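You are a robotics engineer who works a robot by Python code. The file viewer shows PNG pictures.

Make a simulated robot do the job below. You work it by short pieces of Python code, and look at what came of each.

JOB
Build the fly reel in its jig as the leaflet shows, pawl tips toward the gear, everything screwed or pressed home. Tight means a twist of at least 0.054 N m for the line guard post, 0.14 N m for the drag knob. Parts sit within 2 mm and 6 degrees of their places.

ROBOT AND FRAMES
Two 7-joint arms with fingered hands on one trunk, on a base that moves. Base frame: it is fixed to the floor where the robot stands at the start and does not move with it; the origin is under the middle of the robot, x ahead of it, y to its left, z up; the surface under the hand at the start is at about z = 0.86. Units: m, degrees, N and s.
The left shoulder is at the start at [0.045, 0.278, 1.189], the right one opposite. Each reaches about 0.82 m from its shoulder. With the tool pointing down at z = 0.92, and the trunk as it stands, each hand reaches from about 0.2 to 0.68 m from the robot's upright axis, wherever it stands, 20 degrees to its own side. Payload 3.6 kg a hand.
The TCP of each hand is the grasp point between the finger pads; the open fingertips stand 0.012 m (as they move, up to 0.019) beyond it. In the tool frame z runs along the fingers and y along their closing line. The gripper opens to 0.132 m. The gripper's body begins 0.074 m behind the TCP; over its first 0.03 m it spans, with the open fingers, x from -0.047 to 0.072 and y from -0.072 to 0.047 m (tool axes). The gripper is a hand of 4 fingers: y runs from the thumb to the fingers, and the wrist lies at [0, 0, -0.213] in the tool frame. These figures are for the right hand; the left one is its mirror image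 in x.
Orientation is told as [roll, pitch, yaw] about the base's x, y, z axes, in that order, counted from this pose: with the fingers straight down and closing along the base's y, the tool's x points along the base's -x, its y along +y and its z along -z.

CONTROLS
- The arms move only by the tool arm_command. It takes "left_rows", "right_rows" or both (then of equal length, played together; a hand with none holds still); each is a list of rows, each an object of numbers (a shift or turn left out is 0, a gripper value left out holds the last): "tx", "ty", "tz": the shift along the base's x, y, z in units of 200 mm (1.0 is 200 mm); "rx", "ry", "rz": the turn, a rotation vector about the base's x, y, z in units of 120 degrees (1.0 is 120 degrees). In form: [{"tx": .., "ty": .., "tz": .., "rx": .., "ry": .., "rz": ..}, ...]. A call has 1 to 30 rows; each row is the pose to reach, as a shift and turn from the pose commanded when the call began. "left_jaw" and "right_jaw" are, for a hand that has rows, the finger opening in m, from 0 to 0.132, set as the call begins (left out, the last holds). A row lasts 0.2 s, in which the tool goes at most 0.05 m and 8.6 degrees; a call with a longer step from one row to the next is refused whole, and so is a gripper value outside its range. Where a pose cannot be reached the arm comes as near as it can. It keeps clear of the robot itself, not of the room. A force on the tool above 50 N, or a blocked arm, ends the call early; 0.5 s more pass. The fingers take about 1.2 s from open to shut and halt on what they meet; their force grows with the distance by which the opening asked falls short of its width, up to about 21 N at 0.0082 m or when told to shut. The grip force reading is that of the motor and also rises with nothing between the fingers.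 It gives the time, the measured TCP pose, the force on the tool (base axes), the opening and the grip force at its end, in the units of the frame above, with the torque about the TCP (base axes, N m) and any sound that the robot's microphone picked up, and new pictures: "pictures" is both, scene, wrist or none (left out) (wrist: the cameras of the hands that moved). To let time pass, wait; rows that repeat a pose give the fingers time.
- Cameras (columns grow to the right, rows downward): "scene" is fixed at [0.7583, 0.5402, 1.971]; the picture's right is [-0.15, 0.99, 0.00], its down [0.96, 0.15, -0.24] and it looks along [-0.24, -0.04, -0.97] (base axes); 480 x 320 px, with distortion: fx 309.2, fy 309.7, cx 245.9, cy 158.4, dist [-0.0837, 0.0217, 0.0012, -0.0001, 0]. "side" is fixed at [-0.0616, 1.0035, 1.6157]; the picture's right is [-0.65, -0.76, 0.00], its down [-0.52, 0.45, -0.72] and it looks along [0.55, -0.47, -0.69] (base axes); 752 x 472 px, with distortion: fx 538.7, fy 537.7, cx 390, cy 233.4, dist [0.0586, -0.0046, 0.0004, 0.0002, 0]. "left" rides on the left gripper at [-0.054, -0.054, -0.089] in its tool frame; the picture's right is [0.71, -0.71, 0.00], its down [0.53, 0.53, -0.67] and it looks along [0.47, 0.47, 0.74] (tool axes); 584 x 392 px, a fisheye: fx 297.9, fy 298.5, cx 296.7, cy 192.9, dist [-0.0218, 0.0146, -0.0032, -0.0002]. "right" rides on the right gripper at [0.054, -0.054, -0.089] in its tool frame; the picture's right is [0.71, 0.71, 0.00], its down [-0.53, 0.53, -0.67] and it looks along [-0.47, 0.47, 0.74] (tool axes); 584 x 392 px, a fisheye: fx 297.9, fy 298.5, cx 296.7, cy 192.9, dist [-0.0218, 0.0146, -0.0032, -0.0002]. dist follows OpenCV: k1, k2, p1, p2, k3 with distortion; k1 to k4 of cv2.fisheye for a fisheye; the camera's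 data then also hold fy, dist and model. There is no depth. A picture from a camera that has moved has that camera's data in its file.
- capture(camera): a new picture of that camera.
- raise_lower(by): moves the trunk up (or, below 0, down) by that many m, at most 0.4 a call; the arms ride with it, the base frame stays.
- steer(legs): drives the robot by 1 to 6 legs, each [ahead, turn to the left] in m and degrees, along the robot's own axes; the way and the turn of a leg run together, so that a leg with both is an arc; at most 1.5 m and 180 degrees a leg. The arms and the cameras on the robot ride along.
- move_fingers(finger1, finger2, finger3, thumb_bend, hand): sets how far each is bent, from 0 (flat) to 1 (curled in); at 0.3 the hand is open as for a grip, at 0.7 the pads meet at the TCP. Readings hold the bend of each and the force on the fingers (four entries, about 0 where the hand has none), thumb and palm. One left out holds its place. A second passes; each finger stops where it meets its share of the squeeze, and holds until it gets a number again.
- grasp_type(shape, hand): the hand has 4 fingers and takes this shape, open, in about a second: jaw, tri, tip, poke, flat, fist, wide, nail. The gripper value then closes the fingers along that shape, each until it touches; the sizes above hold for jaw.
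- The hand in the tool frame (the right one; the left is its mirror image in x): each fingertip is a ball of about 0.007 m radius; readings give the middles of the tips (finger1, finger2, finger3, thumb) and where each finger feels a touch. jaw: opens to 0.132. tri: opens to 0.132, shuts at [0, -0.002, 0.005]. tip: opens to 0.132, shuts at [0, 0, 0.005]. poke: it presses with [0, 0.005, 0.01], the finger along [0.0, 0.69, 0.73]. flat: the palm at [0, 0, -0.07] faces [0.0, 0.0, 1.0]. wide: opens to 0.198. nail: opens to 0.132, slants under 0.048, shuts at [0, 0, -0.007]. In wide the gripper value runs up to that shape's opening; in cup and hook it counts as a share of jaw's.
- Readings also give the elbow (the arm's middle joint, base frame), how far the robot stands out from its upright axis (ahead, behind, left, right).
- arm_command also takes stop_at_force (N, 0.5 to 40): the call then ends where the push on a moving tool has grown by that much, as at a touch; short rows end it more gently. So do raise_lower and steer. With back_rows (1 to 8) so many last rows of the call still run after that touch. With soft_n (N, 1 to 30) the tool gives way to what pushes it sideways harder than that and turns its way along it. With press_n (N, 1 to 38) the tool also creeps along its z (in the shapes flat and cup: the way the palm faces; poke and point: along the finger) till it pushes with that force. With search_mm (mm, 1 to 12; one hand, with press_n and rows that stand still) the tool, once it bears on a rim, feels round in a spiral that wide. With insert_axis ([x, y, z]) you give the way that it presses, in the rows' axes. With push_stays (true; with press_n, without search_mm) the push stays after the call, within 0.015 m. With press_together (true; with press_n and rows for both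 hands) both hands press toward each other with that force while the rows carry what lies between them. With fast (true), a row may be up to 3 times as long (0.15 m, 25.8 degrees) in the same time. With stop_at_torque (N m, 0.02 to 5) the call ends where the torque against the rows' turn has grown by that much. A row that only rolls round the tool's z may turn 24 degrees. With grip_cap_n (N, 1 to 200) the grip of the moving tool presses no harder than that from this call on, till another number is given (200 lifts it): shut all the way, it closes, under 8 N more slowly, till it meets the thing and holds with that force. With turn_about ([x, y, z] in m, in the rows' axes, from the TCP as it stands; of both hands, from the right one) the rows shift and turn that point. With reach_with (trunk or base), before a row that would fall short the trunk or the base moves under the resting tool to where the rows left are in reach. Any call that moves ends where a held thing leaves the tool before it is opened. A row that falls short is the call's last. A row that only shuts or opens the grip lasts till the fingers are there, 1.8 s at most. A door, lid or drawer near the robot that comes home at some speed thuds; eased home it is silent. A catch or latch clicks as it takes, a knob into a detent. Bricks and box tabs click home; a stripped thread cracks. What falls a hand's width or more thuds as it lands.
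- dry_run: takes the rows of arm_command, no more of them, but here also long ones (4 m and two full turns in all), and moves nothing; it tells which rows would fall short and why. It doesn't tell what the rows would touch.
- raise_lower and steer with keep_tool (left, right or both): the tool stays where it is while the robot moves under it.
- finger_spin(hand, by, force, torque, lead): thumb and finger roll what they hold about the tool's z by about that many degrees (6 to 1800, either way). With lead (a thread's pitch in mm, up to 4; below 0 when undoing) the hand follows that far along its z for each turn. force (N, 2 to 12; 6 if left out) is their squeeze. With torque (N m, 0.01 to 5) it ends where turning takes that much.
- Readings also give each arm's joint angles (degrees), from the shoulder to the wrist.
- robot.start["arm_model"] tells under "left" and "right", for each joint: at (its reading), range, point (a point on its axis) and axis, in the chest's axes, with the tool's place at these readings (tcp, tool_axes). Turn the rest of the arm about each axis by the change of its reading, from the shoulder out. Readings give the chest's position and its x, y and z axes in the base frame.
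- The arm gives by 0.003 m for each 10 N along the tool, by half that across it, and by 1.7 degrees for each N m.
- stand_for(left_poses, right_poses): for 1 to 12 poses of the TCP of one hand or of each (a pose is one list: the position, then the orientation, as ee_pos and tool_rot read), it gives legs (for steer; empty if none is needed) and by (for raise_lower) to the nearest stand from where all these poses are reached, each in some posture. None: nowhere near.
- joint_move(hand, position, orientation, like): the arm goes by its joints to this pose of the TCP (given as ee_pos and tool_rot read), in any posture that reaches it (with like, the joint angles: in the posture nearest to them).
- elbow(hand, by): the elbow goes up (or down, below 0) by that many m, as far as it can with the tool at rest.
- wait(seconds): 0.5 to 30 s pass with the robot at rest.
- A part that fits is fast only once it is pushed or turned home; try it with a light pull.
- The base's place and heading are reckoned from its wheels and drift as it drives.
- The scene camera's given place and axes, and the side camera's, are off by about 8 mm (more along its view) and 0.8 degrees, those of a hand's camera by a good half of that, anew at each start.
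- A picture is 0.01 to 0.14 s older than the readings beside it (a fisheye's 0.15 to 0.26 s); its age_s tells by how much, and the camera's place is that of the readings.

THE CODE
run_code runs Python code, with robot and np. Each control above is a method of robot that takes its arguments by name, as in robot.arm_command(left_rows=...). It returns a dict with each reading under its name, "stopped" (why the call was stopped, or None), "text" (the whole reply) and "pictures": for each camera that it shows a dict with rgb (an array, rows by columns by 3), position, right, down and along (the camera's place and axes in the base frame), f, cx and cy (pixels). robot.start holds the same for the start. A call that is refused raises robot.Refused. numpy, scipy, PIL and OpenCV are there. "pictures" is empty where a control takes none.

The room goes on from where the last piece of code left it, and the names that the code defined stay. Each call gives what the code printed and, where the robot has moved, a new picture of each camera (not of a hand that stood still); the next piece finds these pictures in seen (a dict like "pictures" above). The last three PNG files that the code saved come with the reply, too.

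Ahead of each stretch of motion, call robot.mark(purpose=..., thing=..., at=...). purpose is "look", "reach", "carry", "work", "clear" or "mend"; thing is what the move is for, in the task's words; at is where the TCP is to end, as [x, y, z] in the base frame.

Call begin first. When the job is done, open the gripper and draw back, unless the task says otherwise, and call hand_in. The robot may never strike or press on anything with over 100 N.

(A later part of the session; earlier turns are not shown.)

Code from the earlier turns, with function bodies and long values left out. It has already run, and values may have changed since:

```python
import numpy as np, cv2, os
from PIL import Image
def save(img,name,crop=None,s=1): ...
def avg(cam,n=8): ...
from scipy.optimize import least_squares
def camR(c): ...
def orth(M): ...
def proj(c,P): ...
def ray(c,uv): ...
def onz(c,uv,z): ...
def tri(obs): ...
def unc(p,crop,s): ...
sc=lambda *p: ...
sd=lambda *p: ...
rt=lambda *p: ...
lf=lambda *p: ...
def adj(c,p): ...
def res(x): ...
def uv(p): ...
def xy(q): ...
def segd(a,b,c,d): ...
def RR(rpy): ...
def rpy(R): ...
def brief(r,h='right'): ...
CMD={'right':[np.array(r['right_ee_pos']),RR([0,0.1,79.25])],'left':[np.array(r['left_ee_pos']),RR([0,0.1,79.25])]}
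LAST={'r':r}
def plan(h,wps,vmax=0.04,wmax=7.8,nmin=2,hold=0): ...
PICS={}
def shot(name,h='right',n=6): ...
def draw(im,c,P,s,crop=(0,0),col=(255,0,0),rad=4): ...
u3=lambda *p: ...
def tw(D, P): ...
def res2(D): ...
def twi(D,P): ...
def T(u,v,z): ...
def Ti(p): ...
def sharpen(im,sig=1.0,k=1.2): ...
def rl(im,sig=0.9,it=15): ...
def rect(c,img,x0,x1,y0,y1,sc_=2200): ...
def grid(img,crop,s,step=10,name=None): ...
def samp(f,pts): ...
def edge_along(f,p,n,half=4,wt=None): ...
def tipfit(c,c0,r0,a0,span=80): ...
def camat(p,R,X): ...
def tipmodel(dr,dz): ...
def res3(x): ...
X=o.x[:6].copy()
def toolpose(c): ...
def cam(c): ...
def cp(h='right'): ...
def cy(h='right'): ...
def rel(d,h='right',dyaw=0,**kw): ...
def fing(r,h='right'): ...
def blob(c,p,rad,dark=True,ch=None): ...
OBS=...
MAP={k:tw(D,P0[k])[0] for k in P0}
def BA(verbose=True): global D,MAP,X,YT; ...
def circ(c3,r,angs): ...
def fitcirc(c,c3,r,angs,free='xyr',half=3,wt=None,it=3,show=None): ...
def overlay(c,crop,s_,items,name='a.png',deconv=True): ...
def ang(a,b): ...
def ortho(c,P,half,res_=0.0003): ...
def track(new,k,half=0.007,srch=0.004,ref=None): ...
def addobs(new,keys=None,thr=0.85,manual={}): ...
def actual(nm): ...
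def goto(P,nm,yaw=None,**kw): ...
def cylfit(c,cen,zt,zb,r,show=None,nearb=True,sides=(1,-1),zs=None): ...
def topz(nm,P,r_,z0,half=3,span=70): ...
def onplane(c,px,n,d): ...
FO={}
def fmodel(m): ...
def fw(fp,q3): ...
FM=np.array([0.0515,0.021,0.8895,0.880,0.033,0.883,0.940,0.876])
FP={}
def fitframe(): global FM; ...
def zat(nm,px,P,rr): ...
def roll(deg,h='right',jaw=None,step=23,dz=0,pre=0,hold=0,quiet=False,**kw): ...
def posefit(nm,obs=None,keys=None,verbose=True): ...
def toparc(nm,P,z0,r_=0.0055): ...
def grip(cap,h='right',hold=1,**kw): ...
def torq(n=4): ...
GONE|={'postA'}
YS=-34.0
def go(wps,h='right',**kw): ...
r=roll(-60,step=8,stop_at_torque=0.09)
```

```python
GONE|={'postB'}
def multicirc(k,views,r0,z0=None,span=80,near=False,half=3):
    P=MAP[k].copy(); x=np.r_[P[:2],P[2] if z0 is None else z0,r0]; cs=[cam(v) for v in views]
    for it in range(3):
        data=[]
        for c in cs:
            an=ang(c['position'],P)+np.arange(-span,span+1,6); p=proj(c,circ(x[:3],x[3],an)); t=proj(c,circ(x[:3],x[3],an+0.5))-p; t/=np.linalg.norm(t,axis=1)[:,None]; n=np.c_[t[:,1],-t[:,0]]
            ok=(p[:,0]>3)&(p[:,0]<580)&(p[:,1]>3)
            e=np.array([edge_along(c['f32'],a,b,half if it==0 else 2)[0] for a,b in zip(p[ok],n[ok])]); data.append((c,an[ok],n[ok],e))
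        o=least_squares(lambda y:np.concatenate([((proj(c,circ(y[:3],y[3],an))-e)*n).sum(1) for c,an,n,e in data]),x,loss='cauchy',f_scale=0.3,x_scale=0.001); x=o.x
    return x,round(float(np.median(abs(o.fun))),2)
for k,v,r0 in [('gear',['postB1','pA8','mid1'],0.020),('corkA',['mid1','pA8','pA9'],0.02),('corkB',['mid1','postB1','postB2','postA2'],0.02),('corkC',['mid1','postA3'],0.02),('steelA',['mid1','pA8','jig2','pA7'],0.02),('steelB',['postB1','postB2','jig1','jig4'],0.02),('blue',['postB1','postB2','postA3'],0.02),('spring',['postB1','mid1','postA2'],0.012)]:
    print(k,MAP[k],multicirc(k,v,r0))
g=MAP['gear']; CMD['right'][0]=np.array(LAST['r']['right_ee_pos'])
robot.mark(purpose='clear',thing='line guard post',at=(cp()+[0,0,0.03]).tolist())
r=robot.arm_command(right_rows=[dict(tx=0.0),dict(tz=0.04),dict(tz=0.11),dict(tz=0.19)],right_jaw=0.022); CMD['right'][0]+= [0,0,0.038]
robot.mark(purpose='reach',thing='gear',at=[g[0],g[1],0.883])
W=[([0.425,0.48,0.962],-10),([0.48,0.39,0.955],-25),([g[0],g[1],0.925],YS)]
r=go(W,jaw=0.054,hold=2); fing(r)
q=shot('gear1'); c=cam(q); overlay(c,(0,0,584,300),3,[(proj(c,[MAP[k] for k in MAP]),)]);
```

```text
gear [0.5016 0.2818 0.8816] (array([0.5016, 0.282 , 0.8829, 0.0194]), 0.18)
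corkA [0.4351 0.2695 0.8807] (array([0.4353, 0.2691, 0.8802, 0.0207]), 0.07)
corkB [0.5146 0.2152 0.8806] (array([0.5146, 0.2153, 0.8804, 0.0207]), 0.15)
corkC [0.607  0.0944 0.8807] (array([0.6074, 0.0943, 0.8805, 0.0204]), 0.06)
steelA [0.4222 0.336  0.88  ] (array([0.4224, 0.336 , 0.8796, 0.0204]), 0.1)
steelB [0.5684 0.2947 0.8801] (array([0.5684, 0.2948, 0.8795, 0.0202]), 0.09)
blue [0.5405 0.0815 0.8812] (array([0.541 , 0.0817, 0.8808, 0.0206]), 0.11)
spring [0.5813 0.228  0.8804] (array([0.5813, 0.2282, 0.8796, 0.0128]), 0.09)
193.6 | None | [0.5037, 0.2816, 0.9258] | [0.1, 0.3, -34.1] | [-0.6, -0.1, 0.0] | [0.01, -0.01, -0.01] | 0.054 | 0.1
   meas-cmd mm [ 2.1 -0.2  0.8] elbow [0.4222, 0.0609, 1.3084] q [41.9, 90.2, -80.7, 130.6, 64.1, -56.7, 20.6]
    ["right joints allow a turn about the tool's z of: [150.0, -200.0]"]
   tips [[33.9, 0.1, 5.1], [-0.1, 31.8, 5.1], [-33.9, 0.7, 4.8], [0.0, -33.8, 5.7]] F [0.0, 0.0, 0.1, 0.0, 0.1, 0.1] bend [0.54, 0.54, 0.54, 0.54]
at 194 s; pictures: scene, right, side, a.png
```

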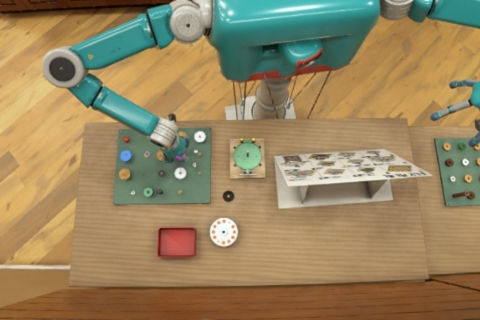

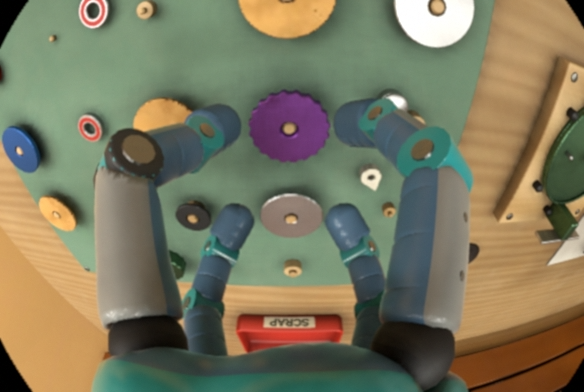

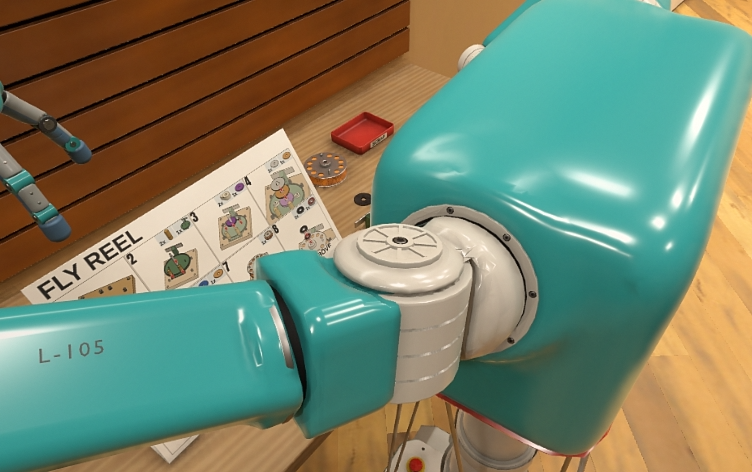

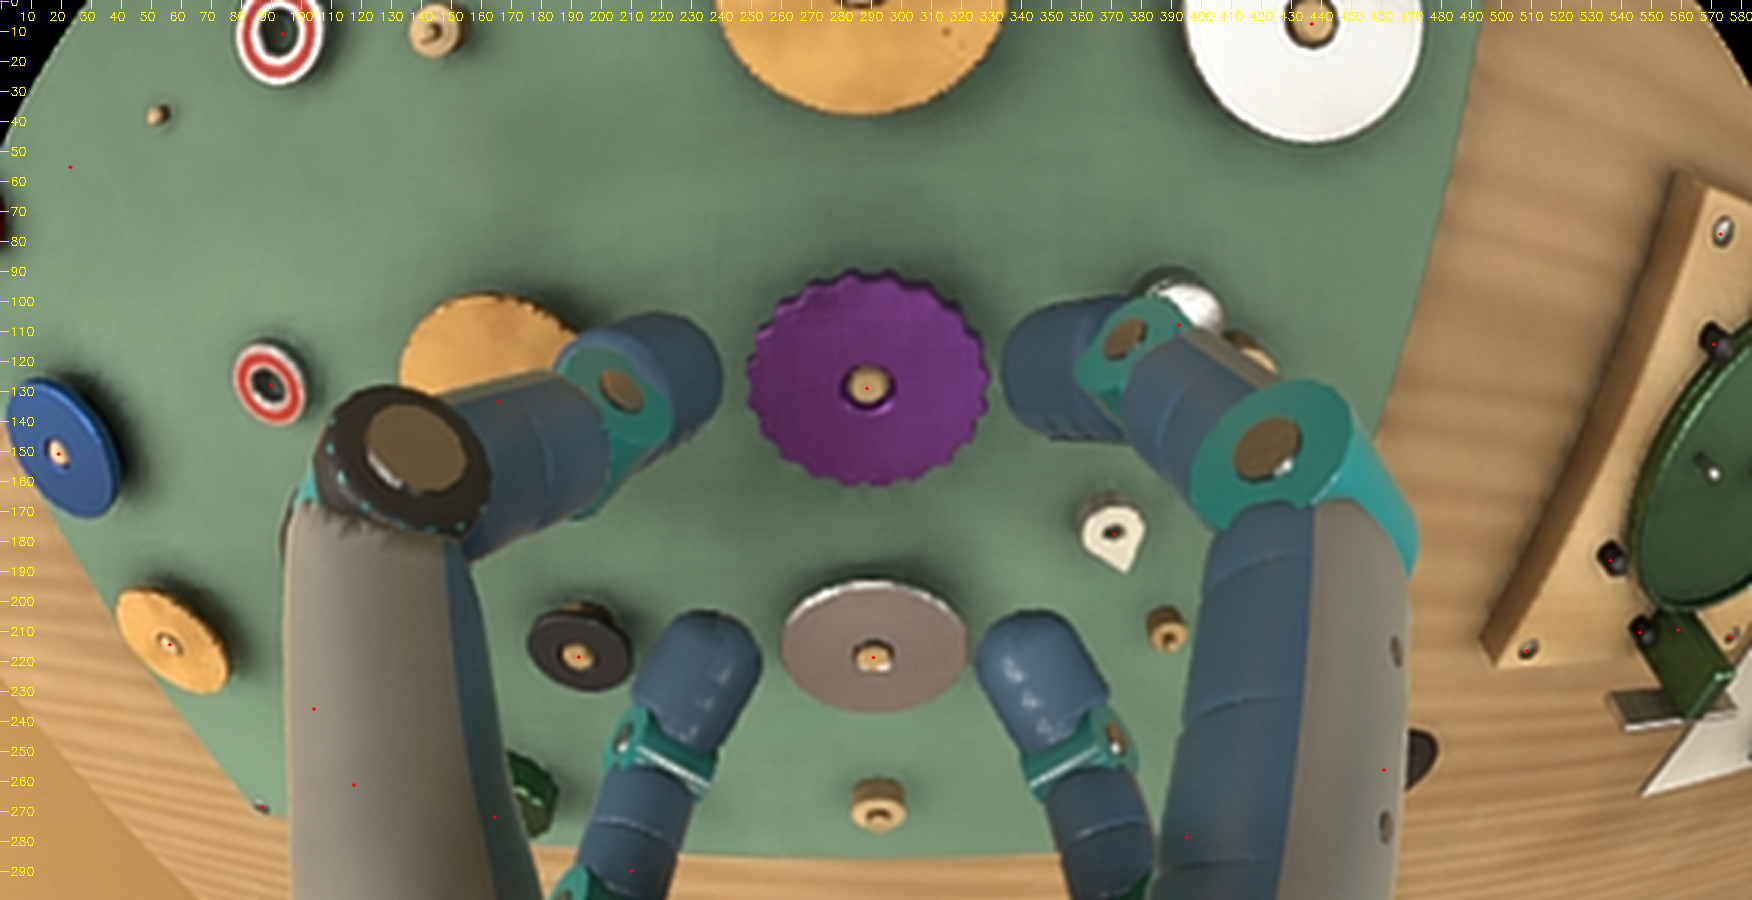

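```python
OBS['gear1']={k:tuple(u3(*v)) for k,v in {'steelA':(1311,23),'bearA':(279,32),'bearB':(269,384),'blue':(58,453),'corkC':(169,644),'spring':(577,656),'steelB':(874,658),'gear':(867,386),'pawlA':(1114,533),'jscrNR':(1722,231),'jscrFR':(1528,649),'matscrew_FR':(261,807),'pinFR':(1612,558)}.items()}
MAP['peg4']=onz(cam('gear1'),u3(879,821),0.880); MAP['peg3']=onz(cam('gear1'),u3(1170,643),0.880)
OBS['gear1'].update({'peg4':tuple(u3(879,821)),'peg3':tuple(u3(1170,643))})
OBS['postB1'].update({'peg4':tuple(u3(1408,627)),'peg3':tuple(u3(1686,418))})
OBS['jig1'].update({'peg4':(65,222),'peg3':(83.2,170.5)})
BA(False); print(X,actual('gear1'),MAP['peg4'],MAP['peg3'])
def track(new,k,half=0.006,srch=0.003):
    cn=cam(new); P=MAP[k]; u=proj(cn,P)[0]
    if not(8<u[0]<576 and 8<u[1]<335): return None
    cands=[p for p in OBS if k in OBS[p] and p!=new and 14<OBS[p][k][1] and 10<OBS[p][k][0]<574]
    def dirn(p): v=P-cam(p)['position']; return v/np.linalg.norm(v)
    cands=sorted(cands,key=lambda p:-dirn(p)@dirn(new))[:3]; best=None; im=ortho(cn,P,half+srch)
    for p in cands:
        cr=cam(p); t=ortho(cr,onz(cr,OBS[p][k],P[2]),half)
        m=cv2.matchTemplate(im,t,cv2.TM_CCOEFF_NORMED); _,mx,_,(i,j)=cv2.minMaxLoc(m)
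        if not(0<i<m.shape[1]-1 and 0<j<m.shape[0]-1): continue
        di=(m[j,i-1]-m[j,i+1])/(2*(m[j,i-1]-2*m[j,i]+m[j,i+1])); dj=(m[j-1,i]-m[j+1,i])/(2*(m[j-1,i]-2*m[j,i]+m[j+1,i]))
        off=(np.array([i+di,j+dj])-(m.shape[0]-1)/2)*0.0003
        if best is None or mx>best[1]: best=(proj(cn,P+np.r_[off,0])[0],mx)
    return best
def addobs(new,keys=None,thr=0.8,manual={}):
    o={}
    for k in (keys or [k for k in MAP if k not in GONE]):
        t=track(new,k)
        if t is not None and t[1]>thr: o[k]=tuple(np.round(t[0],2))
    o.update(manual); OBS[new]=o; return o
c=cam('gear1'); sh=[]
x,e=fitcirc(c,np.r_[MAP['gear'][:2],0.8822],0.0198,np.arange(0,360,4)[[abs((a-11+180)%360-180)<110 for a in range(0,360,4)]],'xyr',half=3,show=sh); print(x,e)
r=goto([x[0],x[1],0.886],'gear1',vmax=0.015,hold=2)
q=shot('gear2'); posefit('gear2'); c=cam('gear2'); sh=[]
x,e=fitcirc(c,x[:3],0.0198,11+np.r_[np.arange(-30,31,3),np.arange(60,118,3),-np.arange(60,118,3)],'xyr',half=3,show=sh); print(x,e,x[:2]-actual('gear2')[:2])
overlay(c,(180,90,400,260),5,sh);
```

```text
[ 0.0042 -0.0012 -0.0016 -0.0024 -0.0024  0.0033] [0.5031 0.2825 0.9254] [0.6358 0.308  0.879 ] [0.5552 0.3613 0.8778]
[0.5014 0.282  0.8822 0.0207] 0.4661217167045332
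195.0 | None | [0.5017, 0.2812, 0.8858] | [0.1, 0.3, -34.1] | [0.0, -0.1, -0.1] | [0.02, 0.01, 0.02] | 0.054 | 0.0
   meas-cmd mm [ 1.8 -0.1  0.2] elbow [0.4318, 0.0656, 1.2839] q [39.0, 84.8, -83.5, 125.2, 58.2, -53.6, 22.4]
    ["right joints allow a turn about the tool's z of: [160.0, -220.0]"]
gear2 pose [0.501  0.2817 0.8856] [  0.05   0.34 -34.16] dp [ 0.2  0.4 -0.4] n 13 err {'matscrew_FR': 0.2, 'gear': 0.1, 'steelA': 0.6, 'steelB': 0.5, 'corkC': 0.2, 'spring': 0.2, 'bearA': 0.0, 'bearB': 0.3, 'pawlA': 0.6, 'blackw': 0.2, 'pinFR': 0.2, 'jscrFR': 0.4, 'peg4': 0.1}
[0.5016 0.2823 0.8822 0.0206] 0.48953403423410163 [0.0006 0.0006]
at 195 s; pictures: scene, right, side, a.png
```

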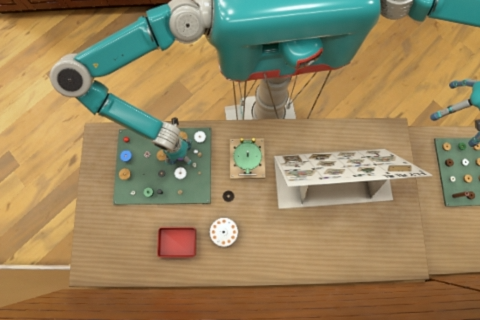

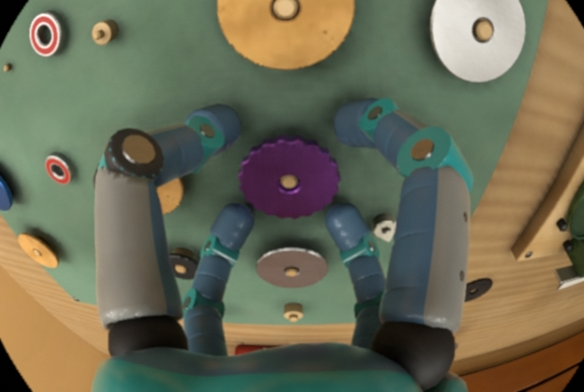

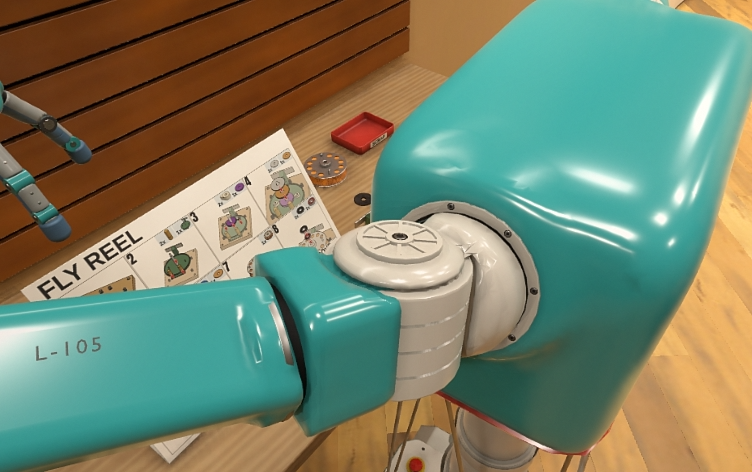

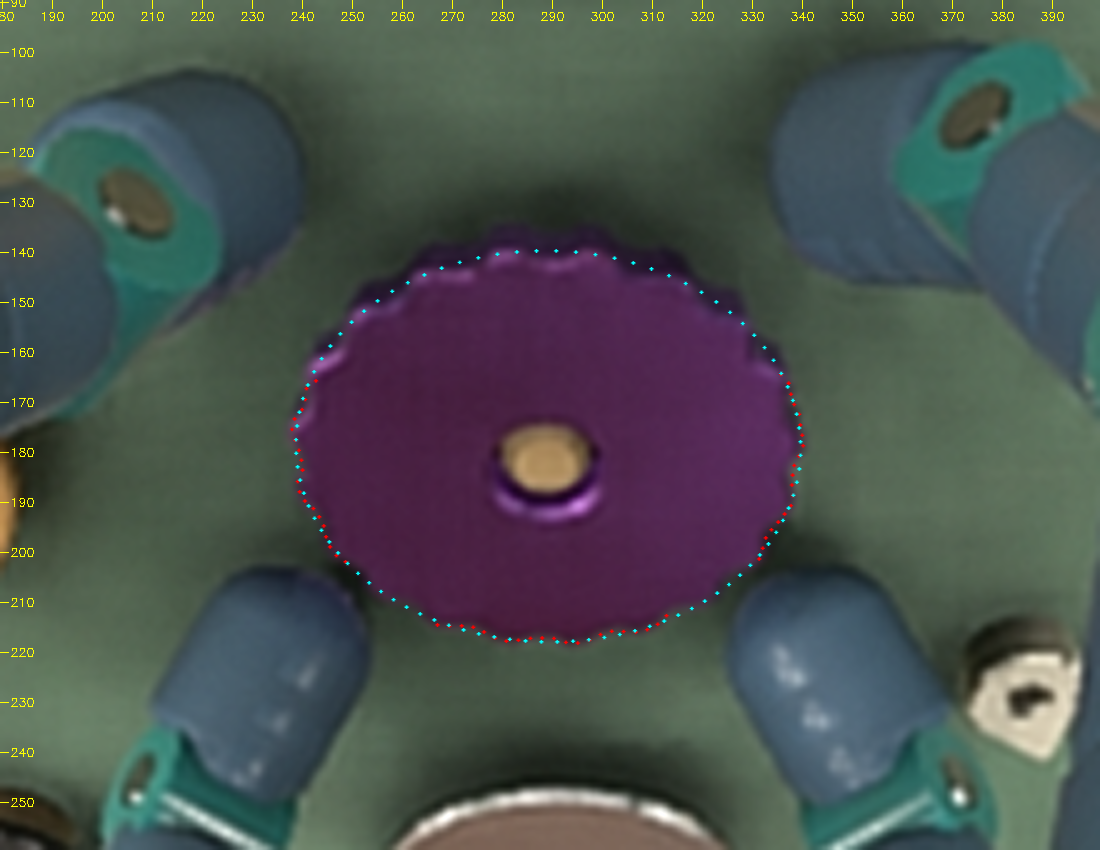

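```python
r=rel([0.0003,0.0004,0],jaw=0.0,hold=3,grip_cap_n=6); fing(r)
GONE|={'gear'}
SP=np.array([0.465,0.521])
robot.mark(purpose='carry',thing='gear',at=[SP[0],SP[1],0.890])
def carry_to_spindle(nm,zh=0.957,yaw=None,via=None):
    yaw=YS if yaw is None else yaw
    p0=cp(); off=PICS[nm]['cmd'][0]-actual(nm); e=np.r_[SP,zh]+off
    d=e-p0; L=np.linalg.norm(d[:2]); m1=p0+d*0.3; m1[2]=0.945; m2=e-d/L*0.06; m2[2]=zh+0.014
    m1[0]=max(m1[0],0.475 if m1[1]>0.2 else m1[0]); m2[0]=max(m2[0],0.47)
    y0=cy(); return go([(p0+[0,0,0.014],y0),(m1,y0+(yaw-y0)*0.35),(m2,y0+(yaw-y0)*0.85),(e,yaw)],hold=2)
r=carry_to_spindle('gear2'); fing(r)
q=shot('gear3'); posefit('gear3'); c=cam('gear3')
overlay(c,(150,0,430,250),5,[(proj(c,[MAP[k] for k in MAP]),proj(c,[fw(FP['mid1'],v) for v in fmodel(FM).values()]))]);
```

```text
196.9 | None | [0.5011, 0.2817, 0.8866] | [0.1, 0.3, -34.1] | [-0.3, -0.4, 0.4] | [-0.02, -0.01, -0.02] | 0.038 | 5.9
   meas-cmd mm [ 0.9 -0.   1. ] elbow [0.4325, 0.0636, 1.2817] q [39.1, 84.8, -83.5, 125.1, 58.5, -53.7, 22.3]
    ["right joints allow a turn about the tool's z of: [160.0, -220.0]"]
   tips [[24.8, -0.3, 5.4], [-1.0, 25.4, 5.2], [-25.5, -0.8, 4.7], [-0.2, -23.7, 5.2]] F [5.8, 5.0, 5.3, 0.1, 5.2, 0.1] bend [0.59, 0.58, 0.59, 0.59]
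199.2 | None | [0.4654, 0.5192, 0.9576] | [0.0, 0.2, -34.1] | [-0.3, 0.3, -0.8] | [0.0, 0.0, 0.0] | 0.0382 | 6.4
   meas-cmd mm [ 1.5 -1.4  0.6] elbow [0.539, 0.2386, 1.2091] q [59.2, 47.2, -78.4, 127.2, 65.2, -84.5, 54.4]
    ["right joints allow a turn about the tool's z of: [130.0, -240.0]"]
   tips [[24.8, -0.3, 5.4], [-1.0, 25.4, 5.2], [-25.5, -0.8, 4.7], [-0.2, -23.7, 5.2]] F [5.7, 4.9, 5.4, 0.0, 4.8, 0.1] bend [0.59, 0.58, 0.59, 0.59]
gear3 pose [0.4652 0.5194 0.9574] [  0.07   0.24 -34.07] dp [ 0.4 -0.4  0. ] n 12 err {'steelA': 0.1, 'steelB': 0.5, 'spring': 0.5, 'pawlA': 0.1, 'pinNR': 0.4, 'pinNL': 0.3, 'jscrNR': 0.2, 'jscrNL': 0.4, 'jscrFR': 0.3, 'jscrFL': 0.4, 'peg4': 0.2, 'peg3': 0.7}
at 199 s; pictures: scene, right, side, a.png
```

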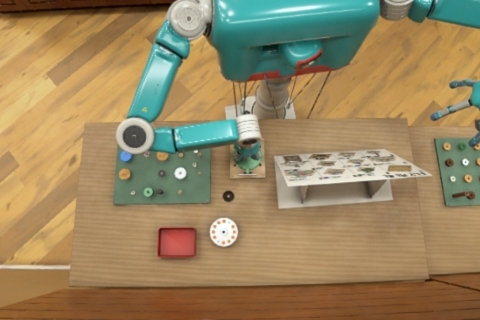

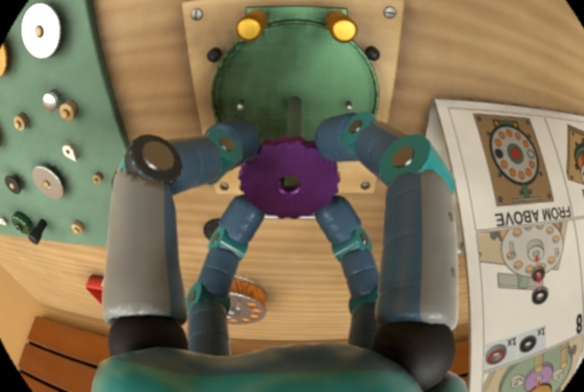

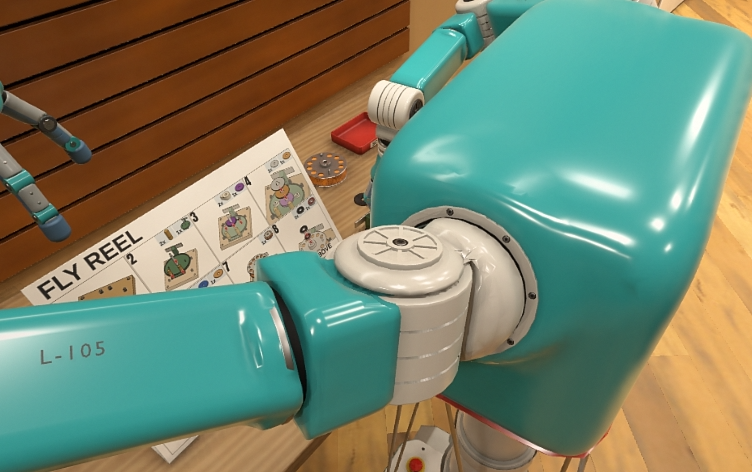

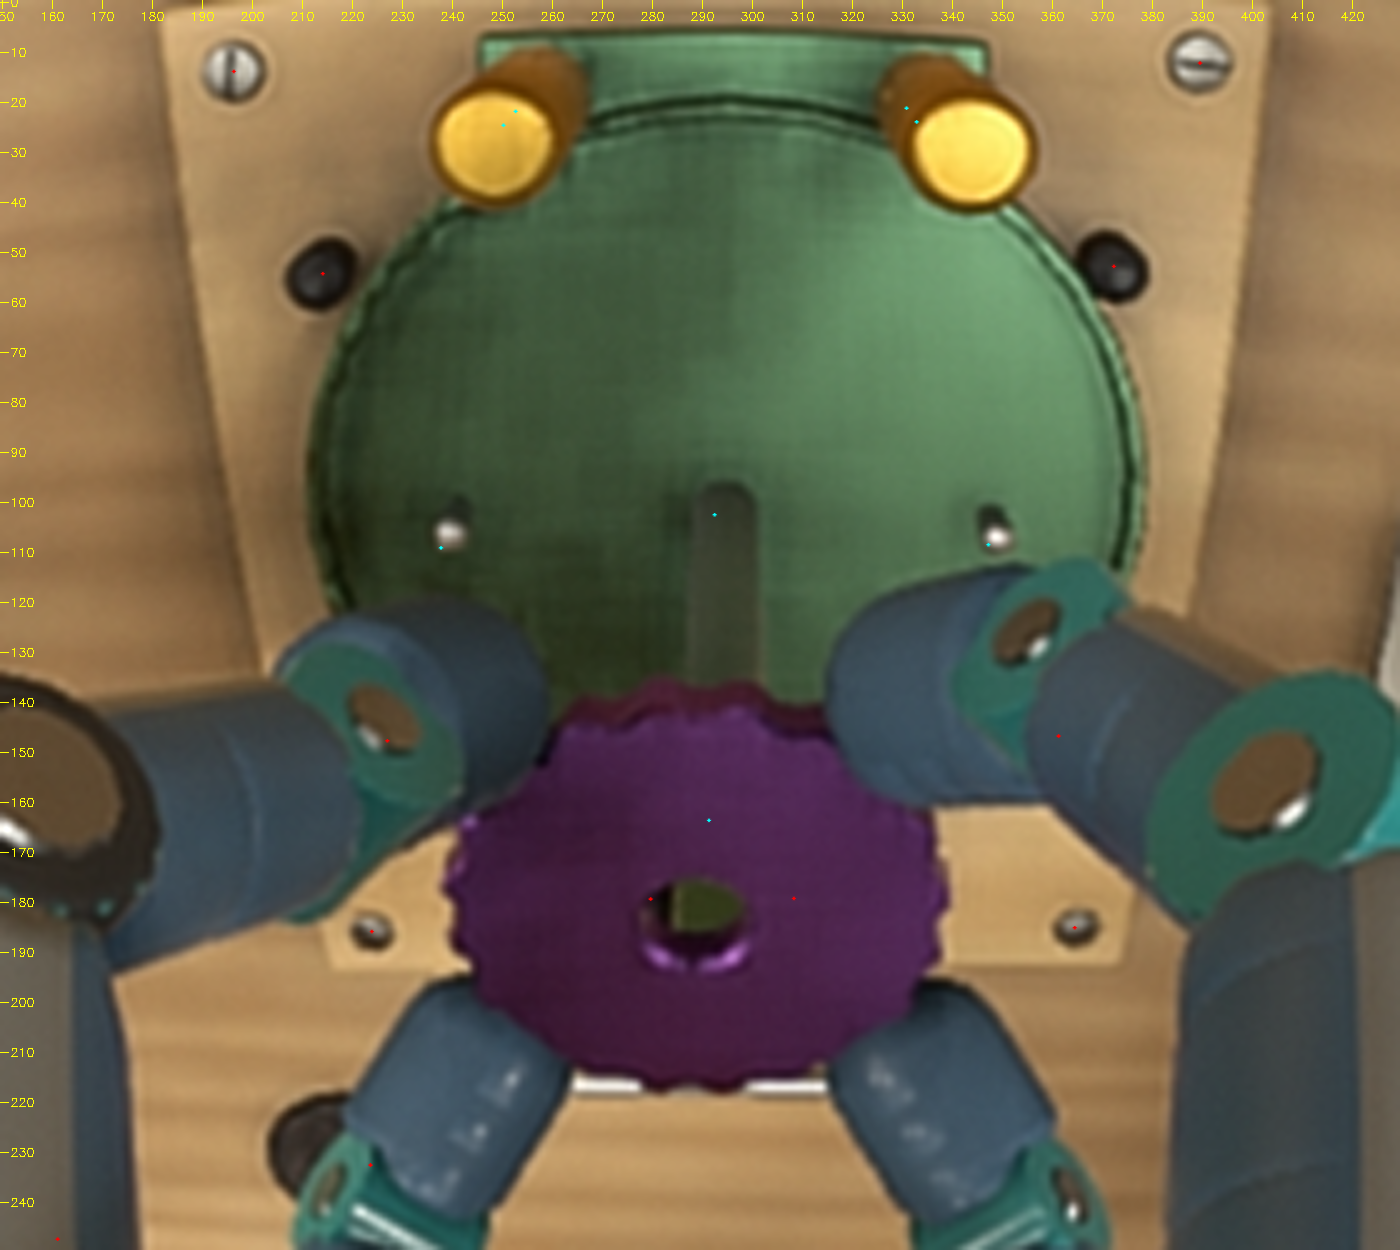

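```python
FM=np.r_[FM[:8],0.911]
def fmodel(m): return {'studR':(-m[0],-m[1],m[2]),'studL':(-m[0],m[1],m[2]),'bossR':(-m[0],-m[1],m[3]),'bossL':(-m[0],m[1],m[3]),'ppR':(0,-m[4],m[5]),'ppL':(0,m[4],m[5]),'spin':(0,0,m[6]),'spinb':(0,0,m[7]),'postR':(-m[0],-m[1],m[8]),'postL':(-m[0],m[1],m[8])}
def posttop(nm,fp):
    c=cam(nm); out={}
    for k in ('postR','postL'):
        P=fw(fp,fmodel(FM)[k]); u=proj(c,P)[0]
        if u[1]<10: continue
        x,e=fitcirc(c,P,0.0053,np.arange(0,360,15),'xyr',half=5,wt=np.array([-1,-1,0.]),it=4); out[k]=tuple(proj(c,x[:3])[0]); 
        if e>0.35 or abs(x[3]-0.0053)>0.0007: out.pop(k)
    return out
def framepose(nm,obs,freez=False):
    c=cam(nm); FO[nm]=obs
    def res(x):
        m=FM.copy(); m[8]=x[3]; M=fmodel(m)
        return np.concatenate([proj(c,fw(x[:3],M[k]))[0]-obs[k] for k in obs]+[(x[:3]-[0.4648,0.5214,0.19])/[0.006,0.006,0.1],[(x[3]-FM[8])/(0.01 if freez else 1e-5)]])
    o=least_squares(res,np.r_[0.4648,0.5214,0.19,FM[8]],x_scale=0.001,loss='soft_l1',f_scale=0.5); FP[nm]=o.x[:3]
    print('frame',o.x[:2],round(np.degrees(o.x[2]),2),'postz',round(o.x[3],4),np.round(o.fun[:-4],1)); return o.x
ob={'ppR':(239.5,106.4),'ppL':(348.8,107.3),'spinb':(294.8,100.4)}; fp=framepose('gear3',ob)
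ob.update(posttop('gear3',fp)); print(ob); fp=framepose('gear3',ob,True)
print('tcp',actual('gear3'))
```

```text
frame [0.4642 0.5218] 9.95 postz 0.911 [-0.1 -0.   0.5 -0.  -0.4  0.1]
{'ppR': (239.5, 106.4), 'ppL': (348.8, 107.3), 'spinb': (294.8, 100.4), 'postR': (np.float64(248.35242173085268), np.float64(28.346647657580746)), 'postL': (np.float64(343.94573897434327), np.float64(29.82180639720019))}
frame [0.4641 0.5219] 9.68 postz 0.9122 [ 0.  -0.4  0.6  0.1 -0.3  0.   0.   0.1 -0.2  0. ]
tcp [0.4652 0.5194 0.9574]
at 199 s; pictures: none, as the robot has not moved
```

```python
FM[8]=0.9117
def slide(nm,xy_,z_end,z_mid=0.952,f=3,vm=0.005):
    off=PICS[nm]['cmd'][0]-actual(nm); tg=np.r_[xy_,z_mid]+off
    r=go([(tg,cy()),(np.r_[tg[:2],z_end+off[2]],cy())],vmax=vm,stop_at_force=f); return r
SP=fp[:2].copy()
r=slide('gear3',SP-[0.0006,0.0006],0.8897); fing(r)
q=shot('gear4'); overlay(cam(q),(130,0,450,290),4,[]);
```

```text
201.1 | stopped in row 7 (right hand): the force on the tool changed by as much as was asked; the commanded pose now lies on the row's line, as far along as the tool got | [0.4624, 0.5221, 0.9343] | [0.1, 0.3, -34.1] | [0.0, 0.3, -0.6] | [0.0, -0.02, 0.0] | 0.0384 | 6.2
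   meas-cmd mm [ 0.2 -0.4 45. ] elbow [0.5365, 0.2462, 1.2025] q [57.7, 45.6, -80.9, 124.7, 61.9, -82.3, 54.1]
    ["right joints allow a turn about the tool's z of: [140.0, -270.0]", "stopped in row 7 (right hand): the force on the tool changed by as much as was asked; the commanded pose now lies on the row's line, as far along as the tool got"]
   tips [[24.8, -0.3, 5.4], [0.0, 26.0, 4.0], [-25.5, -0.8, 4.7], [-0.2, -23.7, 5.2]] F [5.8, 5.1, 6.2, 0.0, 5.0, 0.0] bend [0.59, 0.58, 0.59, 0.59]
at 201 s; pictures: scene, right, side, a.png
```

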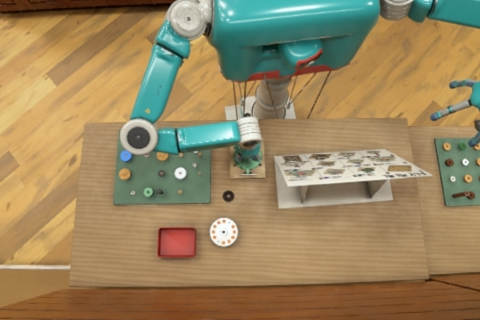

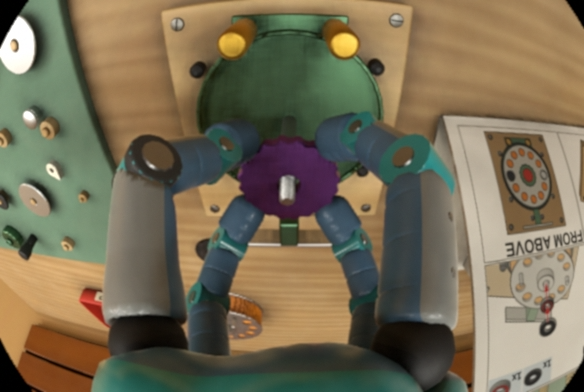

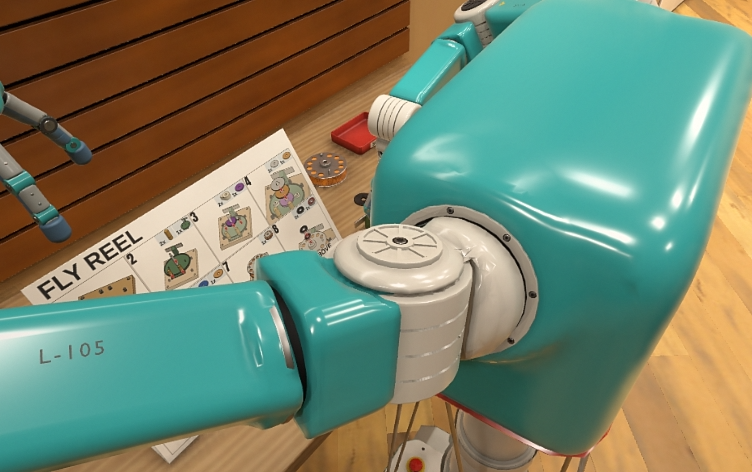

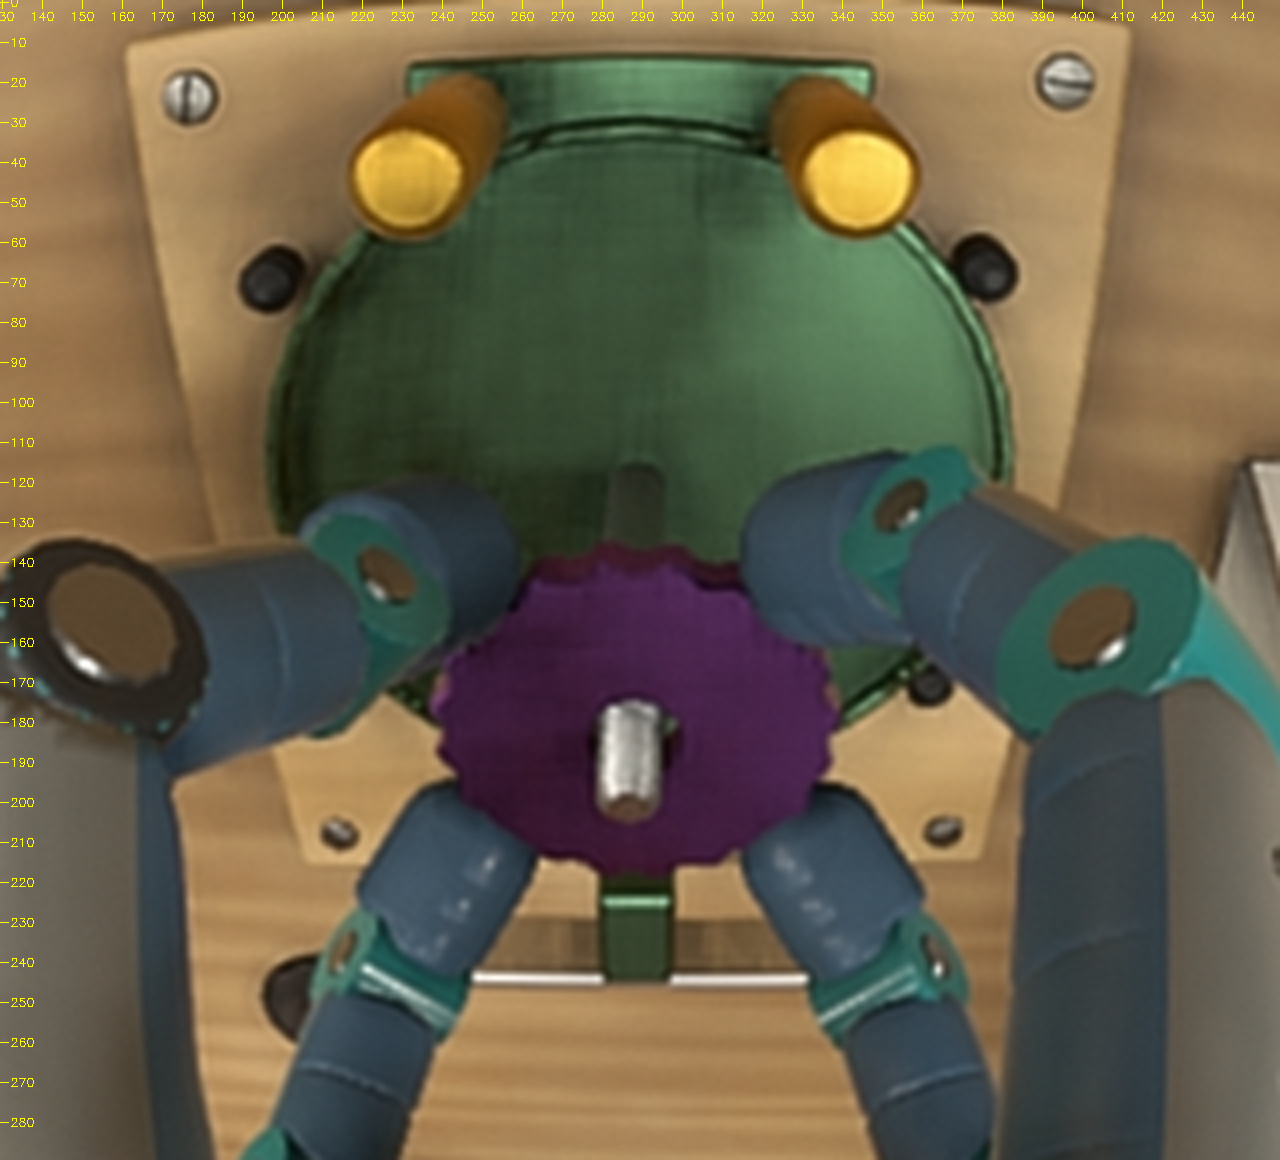

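```python
posefit('gear4'); c=cam('gear4')
ob=posttop('gear4',fp); ob.update({'spin':(286.6,201.0),'spinb':(288.6,120.3)}); fp=framepose('gear4',ob)
p=actual('gear4'); print('tcp+inhand',p[:2]+[0.0006,0.0006],'hole',onz(c,(288.3,184.6),p[2]-0.0034))
```

```text
gear4 pose [0.4632 0.5224 0.9343] [  0.14   0.28 -34.04] dp [ 0.9 -0.3 -0.2] n 11 err {'steelA': 0.1, 'steelB': 0.2, 'pawlA': 0.1, 'pinNR': 0.5, 'pinNL': 0.3, 'jscrNR': 0.3, 'jscrNL': 0.4, 'jscrFR': 0.1, 'jscrFL': 0.3, 'peg4': 0.3, 'peg3': 0.8}
frame [0.4644 0.5223] 9.93 postz 0.9117 [ 0.4  0.1 -0.4  0.1 -0.2 -0.4  0.3  0. ]
tcp+inhand [0.4638 0.523 ] hole [0.4647 0.5229 0.9309]
at 201 s; pictures: none, as the robot has not moved
```

```python
SP=fp[:2].copy()
r=slide('gear4',p[:2]+[0.0,-0.0007],0.8897,z_mid=p[2]-0.0005,f=4.5); fing(r)
q=shot('gear5'); posefit('gear5'); overlay(cam(q),(130,0,450,290),4,[]);
```

```text
203.7 | None | [0.4634, 0.5211, 0.8908] | [0.1, 0.3, -34.1] | [2.0, -0.4, 2.5] | [-0.01, 0.03, 0.03] | 0.038 | 6.2
   meas-cmd mm [ 1.  -0.3  1.1] elbow [0.5263, 0.2435, 1.1732] q [53.7, 43.4, -83.9, 119.5, 56.5, -78.8, 52.2]
    ["right joints allow a turn about the tool's z of: [160.0, -280.0]"]
   tips [[24.8, -0.3, 5.4], [0.0, 26.0, 4.0], [-25.5, -0.8, 4.7], [-0.2, -23.7, 5.2]] F [6.4, 5.4, 6.3, 0.1, 4.8, 0.1] bend [0.59, 0.58, 0.59, 0.59]
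gear5 pose [0.4626 0.5218 0.8906] [ -0.05   0.23 -34.02] dp [-0.2  0.4 -0.2] n 9 err {'steelB': 0.4, 'pawlA': 0.3, 'pinNR': 0.7, 'pinNL': 0.4, 'pinFR': 1.2, 'jscrNR': 0.7, 'jscrNL': 0.9, 'peg4': 0.1, 'peg3': 0.4}
at 204 s; pictures: scene, right, side, a.png
```

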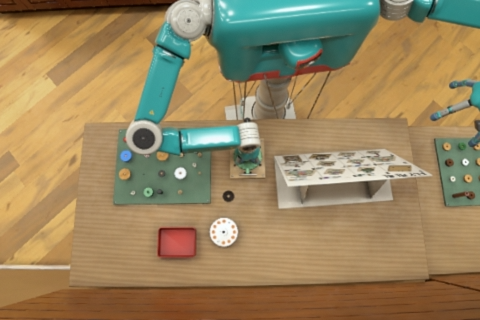

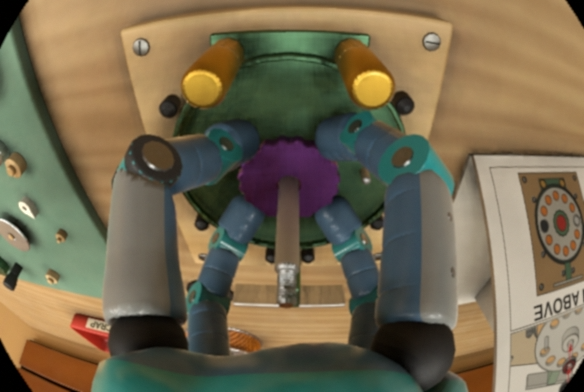

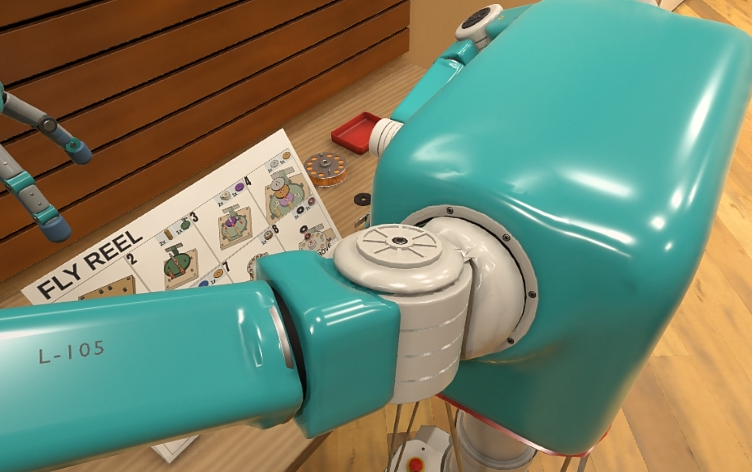

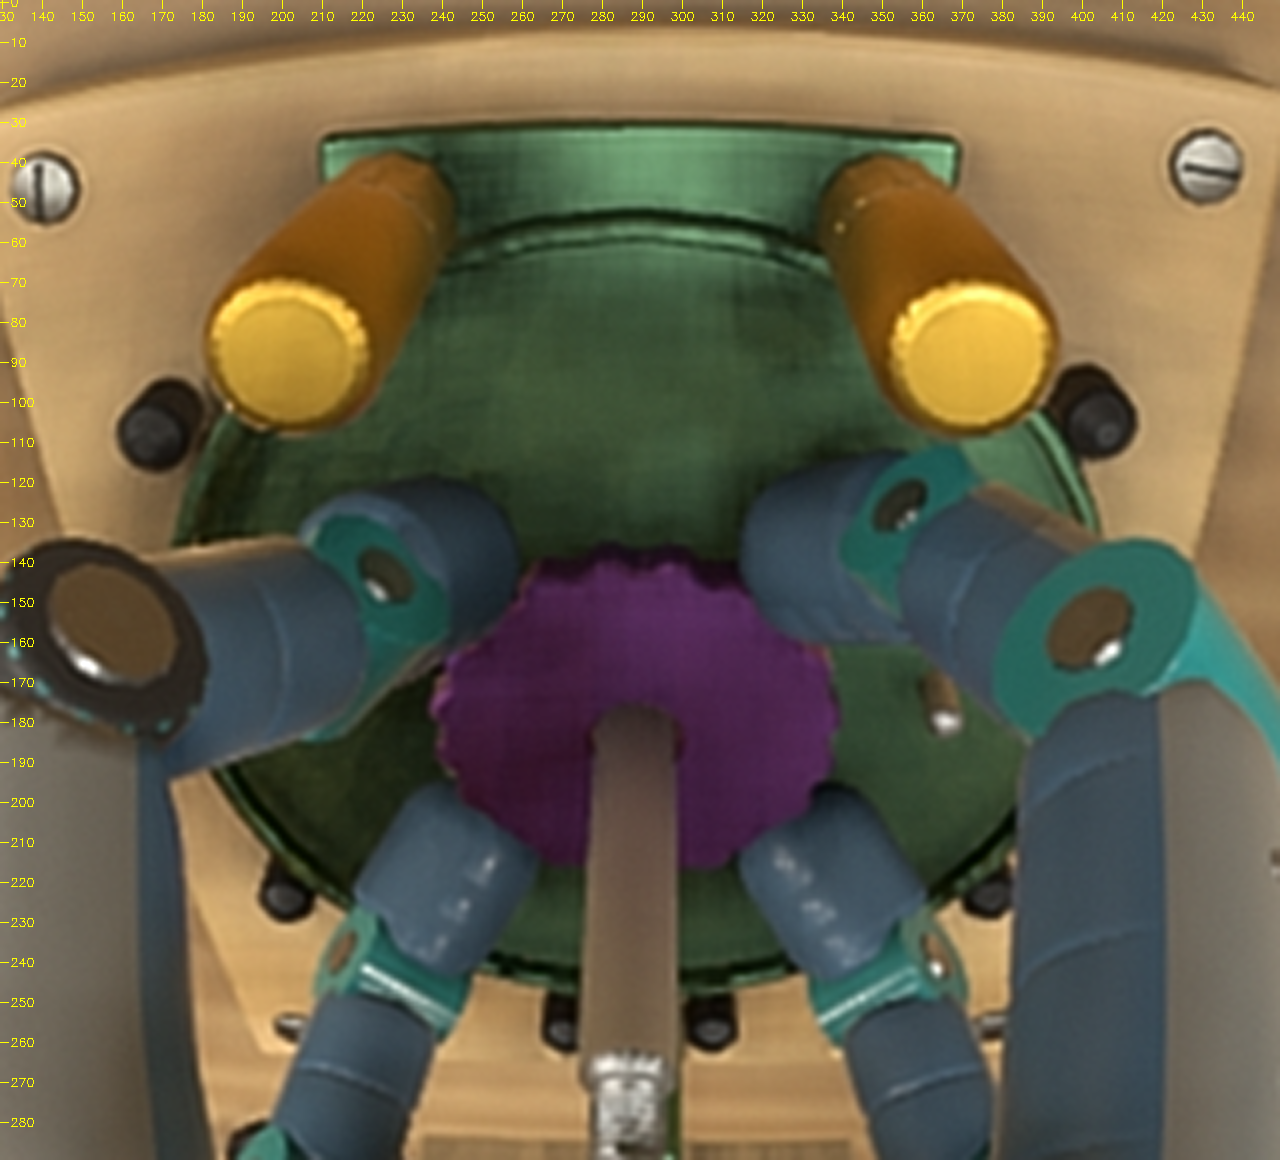

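```python
robot.mark(purpose='clear',thing='gear',at=[SP[0],SP[1],0.955])
r=robot.arm_command(right_rows=[dict(tx=0.0),dict(tx=0.0)],right_jaw=0.05); LAST['r']=r; brief(r); fing(r)
q=shot('gear6'); posefit('gear6')
def topview(nm,P,half=0.02,s_=14000,dec=True):
    c=dict(cam(nm)); 
    if dec: c['f32']=rl(c['f32']).astype(np.float32)
    im=np.clip(ortho(c,P,half,1/s_),0,255).astype(np.uint8)[::-1].copy()   # x to the right, y up
    n=im.shape[0]; cv2.drawMarker(im,(n//2,n//2),(255,0,0),cv2.MARKER_CROSS,12,1); cv2.putText(im,nm,(5,15),0,0.5,(255,255,0),1); return im
print(MAP['pawlA'],MAP['pawlB'])
Image.fromarray(np.vstack([np.hstack([topview(n,MAP['pawlA'],0.018) for n in ['gear1','gear3','postB1']]),np.hstack([topview('mid1',MAP['pawlB'],0.018),topview('gear6',np.r_[SP,0.8808],0.036,7000),topview('gear2',MAP['pawlA'],0.018)])])).save('a.png')
```

```text
205.2 | None | [0.463, 0.5211, 0.8909] | [0.1, 0.3, -34.1] | [-0.9, -0.8, 0.3] | [-0.06, 0.0, 0.03] | 0.0481 | 0.0
   tips [[31.3, 0.1, 5.1], [0.6, 30.3, 4.8], [-32.8, -0.1, 5.0], [-0.1, -30.3, 5.0]] F [0.1, 0.1, 0.3, 0.0, 0.0, 0.1] bend [0.55, 0.56, 0.54, 0.56]
gear6 pose [0.4622 0.5219 0.8903] [ -0.04   0.22 -34.03] dp [-0.2  0.5 -0.6] n 9 err {'steelB': 0.3, 'pawlA': 0.1, 'pinNR': 0.8, 'pinNL': 0.5, 'pinFR': 1.3, 'jscrNR': 0.6, 'jscrNL': 0.8, 'peg4': 0.1, 'peg3': 0.2}
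[0.5281 0.3374 0.8762] [0.667  0.1413 0.8761]
at 205 s; pictures: scene, right, side, a.png
```

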